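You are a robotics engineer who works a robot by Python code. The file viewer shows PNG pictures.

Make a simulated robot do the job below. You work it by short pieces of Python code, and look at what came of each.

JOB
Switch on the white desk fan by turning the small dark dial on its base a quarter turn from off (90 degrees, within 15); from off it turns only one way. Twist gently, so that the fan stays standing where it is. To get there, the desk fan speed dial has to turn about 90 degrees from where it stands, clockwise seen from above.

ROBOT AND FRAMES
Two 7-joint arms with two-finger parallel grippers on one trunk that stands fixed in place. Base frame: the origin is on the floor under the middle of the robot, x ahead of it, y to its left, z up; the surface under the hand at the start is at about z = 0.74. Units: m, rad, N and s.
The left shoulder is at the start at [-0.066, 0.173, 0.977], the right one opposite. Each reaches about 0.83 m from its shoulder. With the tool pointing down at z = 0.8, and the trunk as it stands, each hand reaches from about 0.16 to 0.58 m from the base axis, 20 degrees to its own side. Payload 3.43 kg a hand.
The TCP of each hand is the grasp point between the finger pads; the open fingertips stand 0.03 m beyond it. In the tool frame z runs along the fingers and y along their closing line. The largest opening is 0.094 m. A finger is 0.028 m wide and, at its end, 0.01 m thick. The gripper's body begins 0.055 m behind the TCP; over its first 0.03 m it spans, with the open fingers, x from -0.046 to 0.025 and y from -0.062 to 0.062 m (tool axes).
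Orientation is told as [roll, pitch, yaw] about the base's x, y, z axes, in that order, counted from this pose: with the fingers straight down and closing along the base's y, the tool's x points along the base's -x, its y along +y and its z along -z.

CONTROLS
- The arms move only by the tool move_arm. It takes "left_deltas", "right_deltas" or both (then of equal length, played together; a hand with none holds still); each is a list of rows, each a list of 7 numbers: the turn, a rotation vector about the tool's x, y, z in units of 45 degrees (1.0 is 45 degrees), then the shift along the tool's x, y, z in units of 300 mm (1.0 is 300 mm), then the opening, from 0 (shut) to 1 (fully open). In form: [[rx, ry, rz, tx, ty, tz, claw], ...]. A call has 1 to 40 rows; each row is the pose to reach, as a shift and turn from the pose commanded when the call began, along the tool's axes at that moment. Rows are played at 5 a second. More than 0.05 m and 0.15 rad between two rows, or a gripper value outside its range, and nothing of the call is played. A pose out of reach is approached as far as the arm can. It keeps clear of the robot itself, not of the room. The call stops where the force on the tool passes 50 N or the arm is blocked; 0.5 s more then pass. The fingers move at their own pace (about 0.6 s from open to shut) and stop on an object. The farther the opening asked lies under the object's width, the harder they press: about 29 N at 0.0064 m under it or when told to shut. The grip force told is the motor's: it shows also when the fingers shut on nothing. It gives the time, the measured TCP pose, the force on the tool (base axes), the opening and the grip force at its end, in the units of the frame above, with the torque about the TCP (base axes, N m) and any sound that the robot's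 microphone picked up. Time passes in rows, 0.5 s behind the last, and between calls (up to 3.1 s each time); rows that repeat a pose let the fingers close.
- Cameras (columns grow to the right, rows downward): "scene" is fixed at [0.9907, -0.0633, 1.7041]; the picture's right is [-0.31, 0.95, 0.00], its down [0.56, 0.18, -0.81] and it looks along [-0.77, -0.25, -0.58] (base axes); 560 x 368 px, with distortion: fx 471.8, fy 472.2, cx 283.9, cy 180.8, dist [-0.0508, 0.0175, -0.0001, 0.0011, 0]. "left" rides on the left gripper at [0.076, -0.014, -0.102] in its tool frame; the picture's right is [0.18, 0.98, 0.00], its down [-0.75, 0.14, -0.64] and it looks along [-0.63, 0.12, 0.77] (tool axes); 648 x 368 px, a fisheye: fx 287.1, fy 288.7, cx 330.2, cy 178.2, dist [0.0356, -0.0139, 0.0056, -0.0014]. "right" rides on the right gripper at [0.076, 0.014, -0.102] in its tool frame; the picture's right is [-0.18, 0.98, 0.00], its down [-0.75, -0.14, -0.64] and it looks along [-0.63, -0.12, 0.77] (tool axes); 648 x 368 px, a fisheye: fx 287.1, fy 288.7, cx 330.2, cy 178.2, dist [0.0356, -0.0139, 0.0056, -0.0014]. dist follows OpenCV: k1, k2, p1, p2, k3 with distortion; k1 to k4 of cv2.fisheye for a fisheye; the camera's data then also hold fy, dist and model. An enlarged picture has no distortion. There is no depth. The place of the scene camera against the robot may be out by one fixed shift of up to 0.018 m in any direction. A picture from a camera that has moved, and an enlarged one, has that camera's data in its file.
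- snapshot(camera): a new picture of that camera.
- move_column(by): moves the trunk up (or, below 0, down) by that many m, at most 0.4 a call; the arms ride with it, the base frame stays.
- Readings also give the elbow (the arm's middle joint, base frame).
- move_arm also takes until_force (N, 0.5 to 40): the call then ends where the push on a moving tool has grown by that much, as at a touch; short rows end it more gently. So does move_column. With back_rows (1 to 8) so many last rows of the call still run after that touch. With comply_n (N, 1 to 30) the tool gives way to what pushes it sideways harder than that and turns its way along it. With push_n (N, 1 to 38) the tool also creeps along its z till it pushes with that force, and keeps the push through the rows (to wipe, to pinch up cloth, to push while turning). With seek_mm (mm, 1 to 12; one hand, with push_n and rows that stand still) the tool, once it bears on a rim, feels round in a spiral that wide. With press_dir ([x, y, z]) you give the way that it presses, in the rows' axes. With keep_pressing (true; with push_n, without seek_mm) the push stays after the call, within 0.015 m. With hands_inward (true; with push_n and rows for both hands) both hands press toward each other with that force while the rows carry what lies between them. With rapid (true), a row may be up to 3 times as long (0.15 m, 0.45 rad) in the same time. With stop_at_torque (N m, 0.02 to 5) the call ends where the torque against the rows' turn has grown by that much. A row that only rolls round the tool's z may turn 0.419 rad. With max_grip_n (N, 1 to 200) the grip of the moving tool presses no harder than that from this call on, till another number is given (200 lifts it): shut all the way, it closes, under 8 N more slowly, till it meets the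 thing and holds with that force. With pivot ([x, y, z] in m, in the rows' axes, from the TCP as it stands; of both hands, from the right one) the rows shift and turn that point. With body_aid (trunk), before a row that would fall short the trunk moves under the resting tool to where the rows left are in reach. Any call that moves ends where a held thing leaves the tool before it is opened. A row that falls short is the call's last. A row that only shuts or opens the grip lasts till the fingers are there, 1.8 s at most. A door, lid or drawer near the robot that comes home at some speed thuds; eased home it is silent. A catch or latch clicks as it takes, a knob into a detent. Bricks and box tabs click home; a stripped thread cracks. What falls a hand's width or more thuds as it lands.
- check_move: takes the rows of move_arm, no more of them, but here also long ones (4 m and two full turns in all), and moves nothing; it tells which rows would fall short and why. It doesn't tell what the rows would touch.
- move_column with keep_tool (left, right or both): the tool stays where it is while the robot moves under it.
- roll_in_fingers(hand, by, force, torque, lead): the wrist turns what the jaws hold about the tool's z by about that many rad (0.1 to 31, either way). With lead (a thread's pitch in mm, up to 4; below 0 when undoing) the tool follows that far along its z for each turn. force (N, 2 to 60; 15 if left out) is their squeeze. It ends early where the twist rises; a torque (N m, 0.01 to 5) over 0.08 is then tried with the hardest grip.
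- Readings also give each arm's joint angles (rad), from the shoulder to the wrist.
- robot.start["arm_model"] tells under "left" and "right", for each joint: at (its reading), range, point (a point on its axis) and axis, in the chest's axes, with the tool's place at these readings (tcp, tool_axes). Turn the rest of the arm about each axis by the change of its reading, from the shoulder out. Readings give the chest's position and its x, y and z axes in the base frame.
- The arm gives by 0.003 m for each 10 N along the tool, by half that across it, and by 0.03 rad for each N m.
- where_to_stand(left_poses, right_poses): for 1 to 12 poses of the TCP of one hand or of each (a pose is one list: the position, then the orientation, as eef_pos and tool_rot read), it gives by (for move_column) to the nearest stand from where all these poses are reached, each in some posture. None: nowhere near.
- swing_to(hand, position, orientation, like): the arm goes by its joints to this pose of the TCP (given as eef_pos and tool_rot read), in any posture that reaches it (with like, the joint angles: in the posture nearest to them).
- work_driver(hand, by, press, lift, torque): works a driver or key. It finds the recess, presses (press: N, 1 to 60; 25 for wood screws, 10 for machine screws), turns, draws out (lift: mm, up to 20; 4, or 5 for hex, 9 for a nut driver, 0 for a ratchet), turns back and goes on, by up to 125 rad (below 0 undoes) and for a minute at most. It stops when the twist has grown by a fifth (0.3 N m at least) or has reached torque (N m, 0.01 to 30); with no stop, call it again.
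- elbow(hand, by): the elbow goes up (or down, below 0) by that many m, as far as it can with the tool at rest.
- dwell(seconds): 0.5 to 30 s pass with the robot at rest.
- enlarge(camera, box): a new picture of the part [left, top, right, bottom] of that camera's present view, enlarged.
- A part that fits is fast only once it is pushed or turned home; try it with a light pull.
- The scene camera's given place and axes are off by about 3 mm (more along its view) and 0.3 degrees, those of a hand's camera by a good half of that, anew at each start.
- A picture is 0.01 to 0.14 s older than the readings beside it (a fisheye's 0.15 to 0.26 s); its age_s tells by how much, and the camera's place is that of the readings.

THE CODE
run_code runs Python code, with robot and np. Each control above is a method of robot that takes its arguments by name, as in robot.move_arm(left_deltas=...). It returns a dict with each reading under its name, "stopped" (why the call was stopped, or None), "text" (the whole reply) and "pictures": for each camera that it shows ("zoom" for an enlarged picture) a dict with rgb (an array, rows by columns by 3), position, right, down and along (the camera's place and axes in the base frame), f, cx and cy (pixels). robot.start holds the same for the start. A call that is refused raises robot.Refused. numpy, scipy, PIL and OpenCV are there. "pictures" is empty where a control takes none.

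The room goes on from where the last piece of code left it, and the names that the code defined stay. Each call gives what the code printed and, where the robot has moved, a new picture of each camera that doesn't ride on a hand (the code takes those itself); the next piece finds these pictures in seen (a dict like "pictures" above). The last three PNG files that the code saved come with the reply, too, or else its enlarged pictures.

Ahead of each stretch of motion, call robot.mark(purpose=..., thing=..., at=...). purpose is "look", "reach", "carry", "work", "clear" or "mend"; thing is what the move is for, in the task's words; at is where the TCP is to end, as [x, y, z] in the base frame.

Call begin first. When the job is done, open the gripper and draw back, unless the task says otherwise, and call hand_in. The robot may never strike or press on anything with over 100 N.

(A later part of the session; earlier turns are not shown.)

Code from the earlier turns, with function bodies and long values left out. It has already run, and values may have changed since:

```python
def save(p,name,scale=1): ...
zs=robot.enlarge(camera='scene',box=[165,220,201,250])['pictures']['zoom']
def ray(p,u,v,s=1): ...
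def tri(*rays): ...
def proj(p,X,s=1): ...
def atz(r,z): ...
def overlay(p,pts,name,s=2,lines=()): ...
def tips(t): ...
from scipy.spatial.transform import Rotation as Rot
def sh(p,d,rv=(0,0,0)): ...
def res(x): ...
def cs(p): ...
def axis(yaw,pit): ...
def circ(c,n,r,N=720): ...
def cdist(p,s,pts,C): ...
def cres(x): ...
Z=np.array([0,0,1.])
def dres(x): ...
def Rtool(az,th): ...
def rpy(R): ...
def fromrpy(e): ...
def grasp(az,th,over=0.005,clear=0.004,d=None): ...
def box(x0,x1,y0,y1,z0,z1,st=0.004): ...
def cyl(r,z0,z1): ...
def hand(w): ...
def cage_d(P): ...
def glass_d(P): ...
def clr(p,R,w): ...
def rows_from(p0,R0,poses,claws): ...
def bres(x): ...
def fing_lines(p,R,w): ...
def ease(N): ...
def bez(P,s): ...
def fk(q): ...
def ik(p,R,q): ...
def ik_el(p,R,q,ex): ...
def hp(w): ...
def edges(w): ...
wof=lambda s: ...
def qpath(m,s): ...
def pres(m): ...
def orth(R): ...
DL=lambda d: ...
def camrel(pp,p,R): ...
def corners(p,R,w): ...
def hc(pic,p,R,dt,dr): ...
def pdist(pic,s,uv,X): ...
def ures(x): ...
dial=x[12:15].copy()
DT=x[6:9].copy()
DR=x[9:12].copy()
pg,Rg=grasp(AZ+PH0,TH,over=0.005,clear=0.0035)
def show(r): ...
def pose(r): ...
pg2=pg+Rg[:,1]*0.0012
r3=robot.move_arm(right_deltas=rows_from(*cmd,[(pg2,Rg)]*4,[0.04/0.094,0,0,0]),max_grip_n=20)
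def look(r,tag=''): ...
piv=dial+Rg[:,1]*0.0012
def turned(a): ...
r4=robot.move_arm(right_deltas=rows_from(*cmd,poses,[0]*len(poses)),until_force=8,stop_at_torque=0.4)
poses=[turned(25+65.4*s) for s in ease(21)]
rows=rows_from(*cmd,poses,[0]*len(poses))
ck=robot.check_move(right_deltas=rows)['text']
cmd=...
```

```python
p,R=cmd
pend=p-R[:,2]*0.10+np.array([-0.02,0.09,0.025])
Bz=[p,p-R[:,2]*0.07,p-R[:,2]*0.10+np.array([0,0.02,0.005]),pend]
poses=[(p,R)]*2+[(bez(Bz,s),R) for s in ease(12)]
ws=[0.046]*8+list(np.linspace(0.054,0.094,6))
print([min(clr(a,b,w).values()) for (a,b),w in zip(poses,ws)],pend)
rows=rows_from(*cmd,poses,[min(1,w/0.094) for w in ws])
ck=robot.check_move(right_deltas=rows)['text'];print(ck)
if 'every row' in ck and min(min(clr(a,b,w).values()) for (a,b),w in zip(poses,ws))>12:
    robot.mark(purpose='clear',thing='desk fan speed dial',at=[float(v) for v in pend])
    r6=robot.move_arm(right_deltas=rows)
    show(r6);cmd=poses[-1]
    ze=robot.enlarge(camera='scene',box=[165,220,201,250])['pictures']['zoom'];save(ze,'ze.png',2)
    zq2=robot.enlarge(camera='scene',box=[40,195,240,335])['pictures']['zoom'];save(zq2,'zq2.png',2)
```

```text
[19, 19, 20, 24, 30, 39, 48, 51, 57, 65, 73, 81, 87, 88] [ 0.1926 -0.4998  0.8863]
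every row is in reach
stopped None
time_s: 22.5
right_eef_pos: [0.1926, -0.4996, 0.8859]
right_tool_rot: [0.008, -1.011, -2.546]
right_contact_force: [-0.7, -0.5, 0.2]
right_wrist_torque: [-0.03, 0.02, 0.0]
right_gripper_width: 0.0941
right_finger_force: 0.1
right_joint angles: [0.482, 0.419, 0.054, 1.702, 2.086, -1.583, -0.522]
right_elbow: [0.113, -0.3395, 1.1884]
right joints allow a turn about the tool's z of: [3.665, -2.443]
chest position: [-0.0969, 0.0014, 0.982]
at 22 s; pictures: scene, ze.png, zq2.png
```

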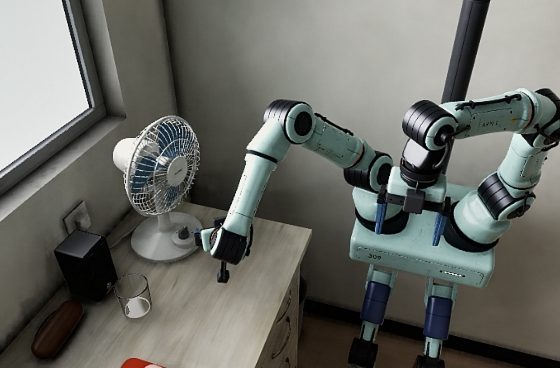

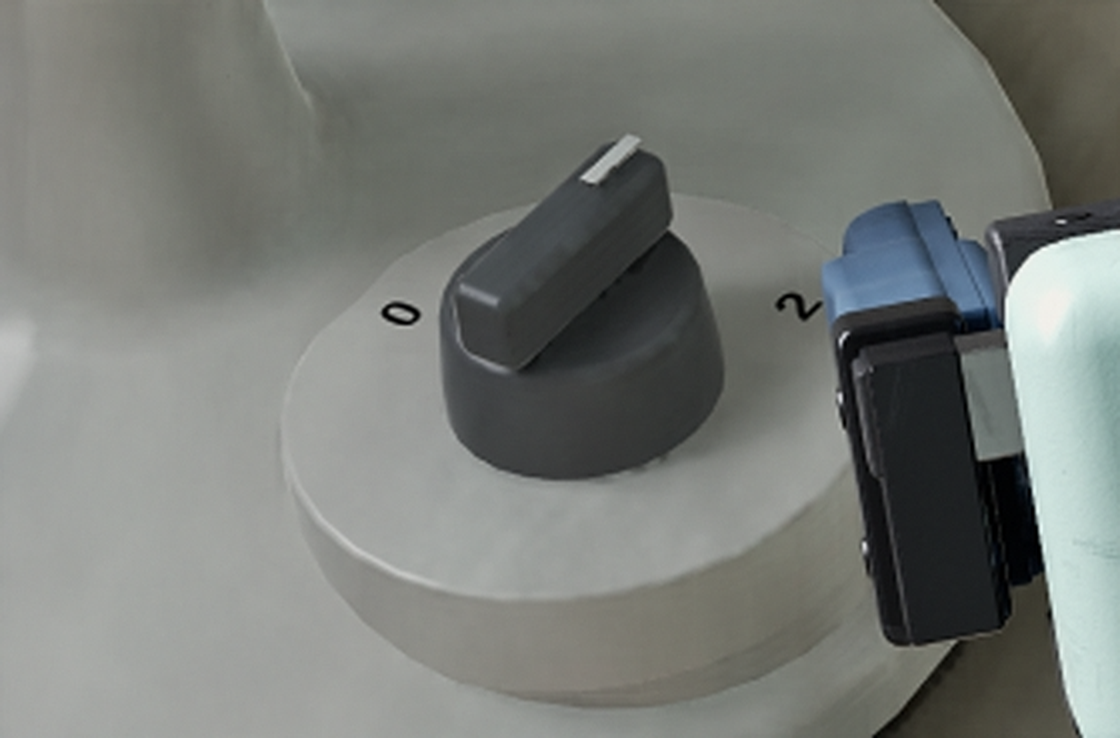

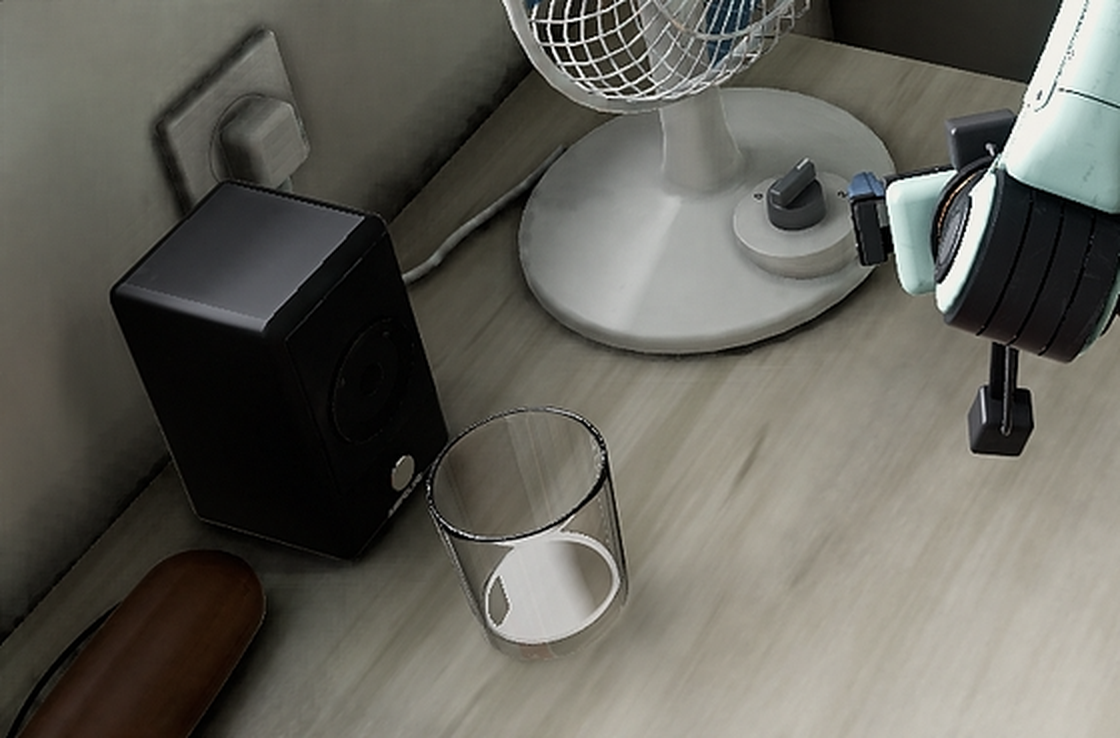

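```python
zt=0.805
def ang(pic,a,b):
    A=atz(ray(cs(pic),*a,2),zt);B=atz(ray(cs(pic),*b,2),zt);v=B-A;return np.degrees(np.arctan2(v[1],v[0]))
print('pointer',(ang(zs,(519,190),(455,171))-ang(ze,(590,180),(633,137)))%360)
print('bar edge',(ang(zs,(640,343),(452,268))-ang(ze,(522,367),(671,226)))%360)
d=robot.dwell(seconds=1.0);print([l for l in d['text'].split('\n') if 'heard' in l or 'right_mean' in l])
ze2=robot.enlarge(camera='scene',box=[165,220,201,250])['pictures']['zoom'];save(ze2,'ze2.png',2)
zf2=robot.enlarge(camera='scene',box=[90,90,290,280])['pictures']['zoom'];save(zf2,'zf2.png',2)
```

```text
pointer 93.88105570323819
bar edge 90.25193112505804
['right_mean force: [0.04, 0.0, -0.04]']
at 23 s; pictures: scene, ze2.png, zf2.png
```

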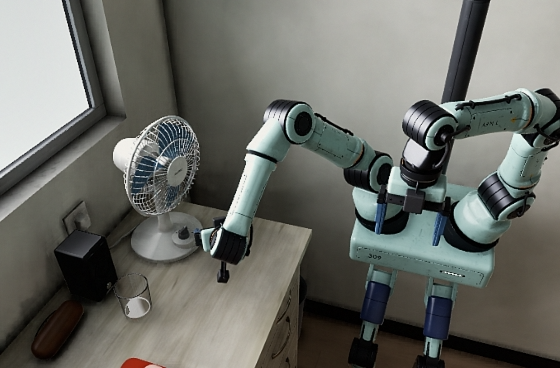

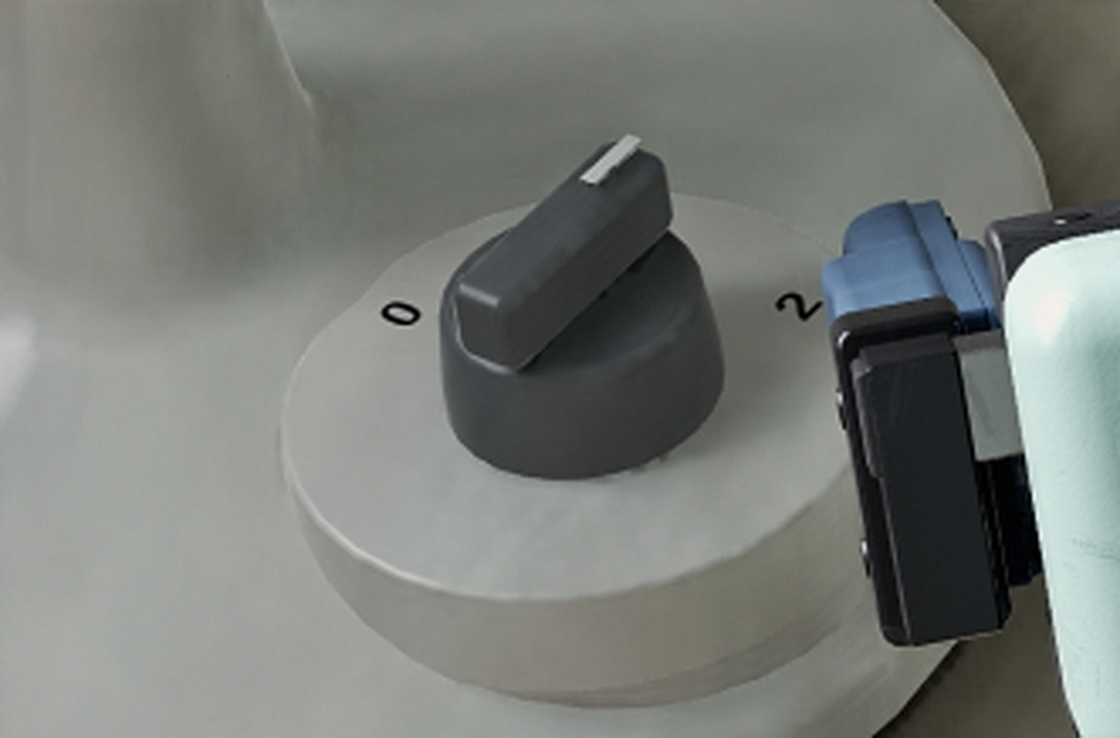

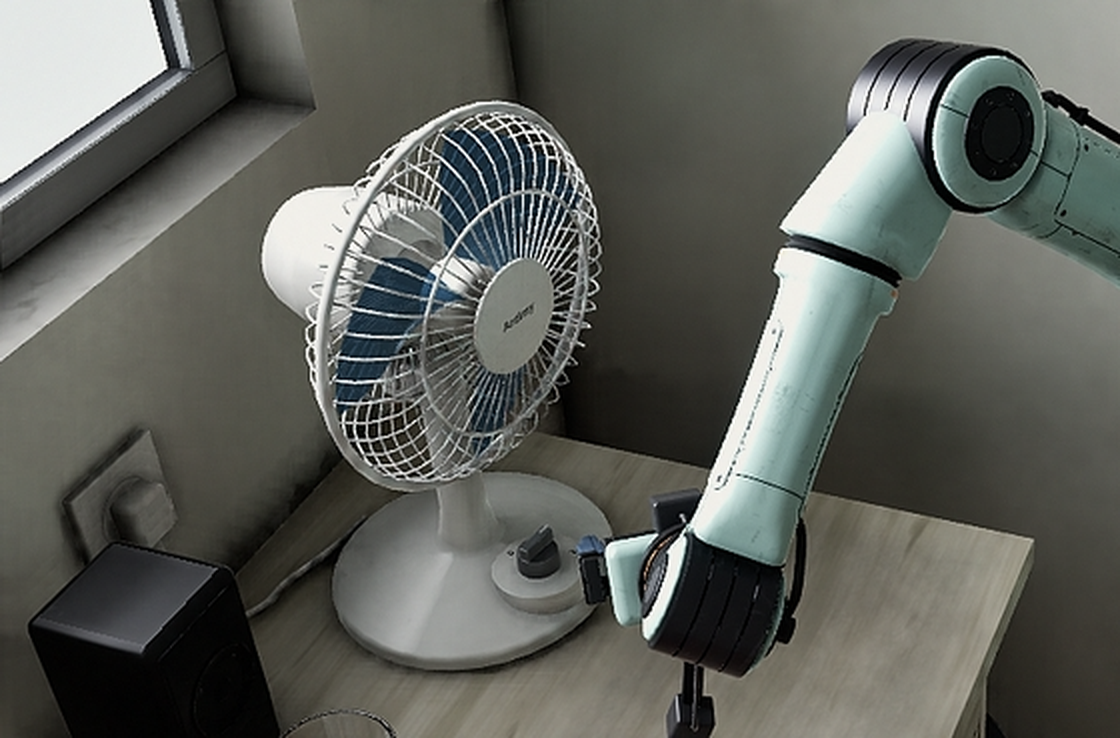

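Request:
hand_in()

```text
Handed in.
```

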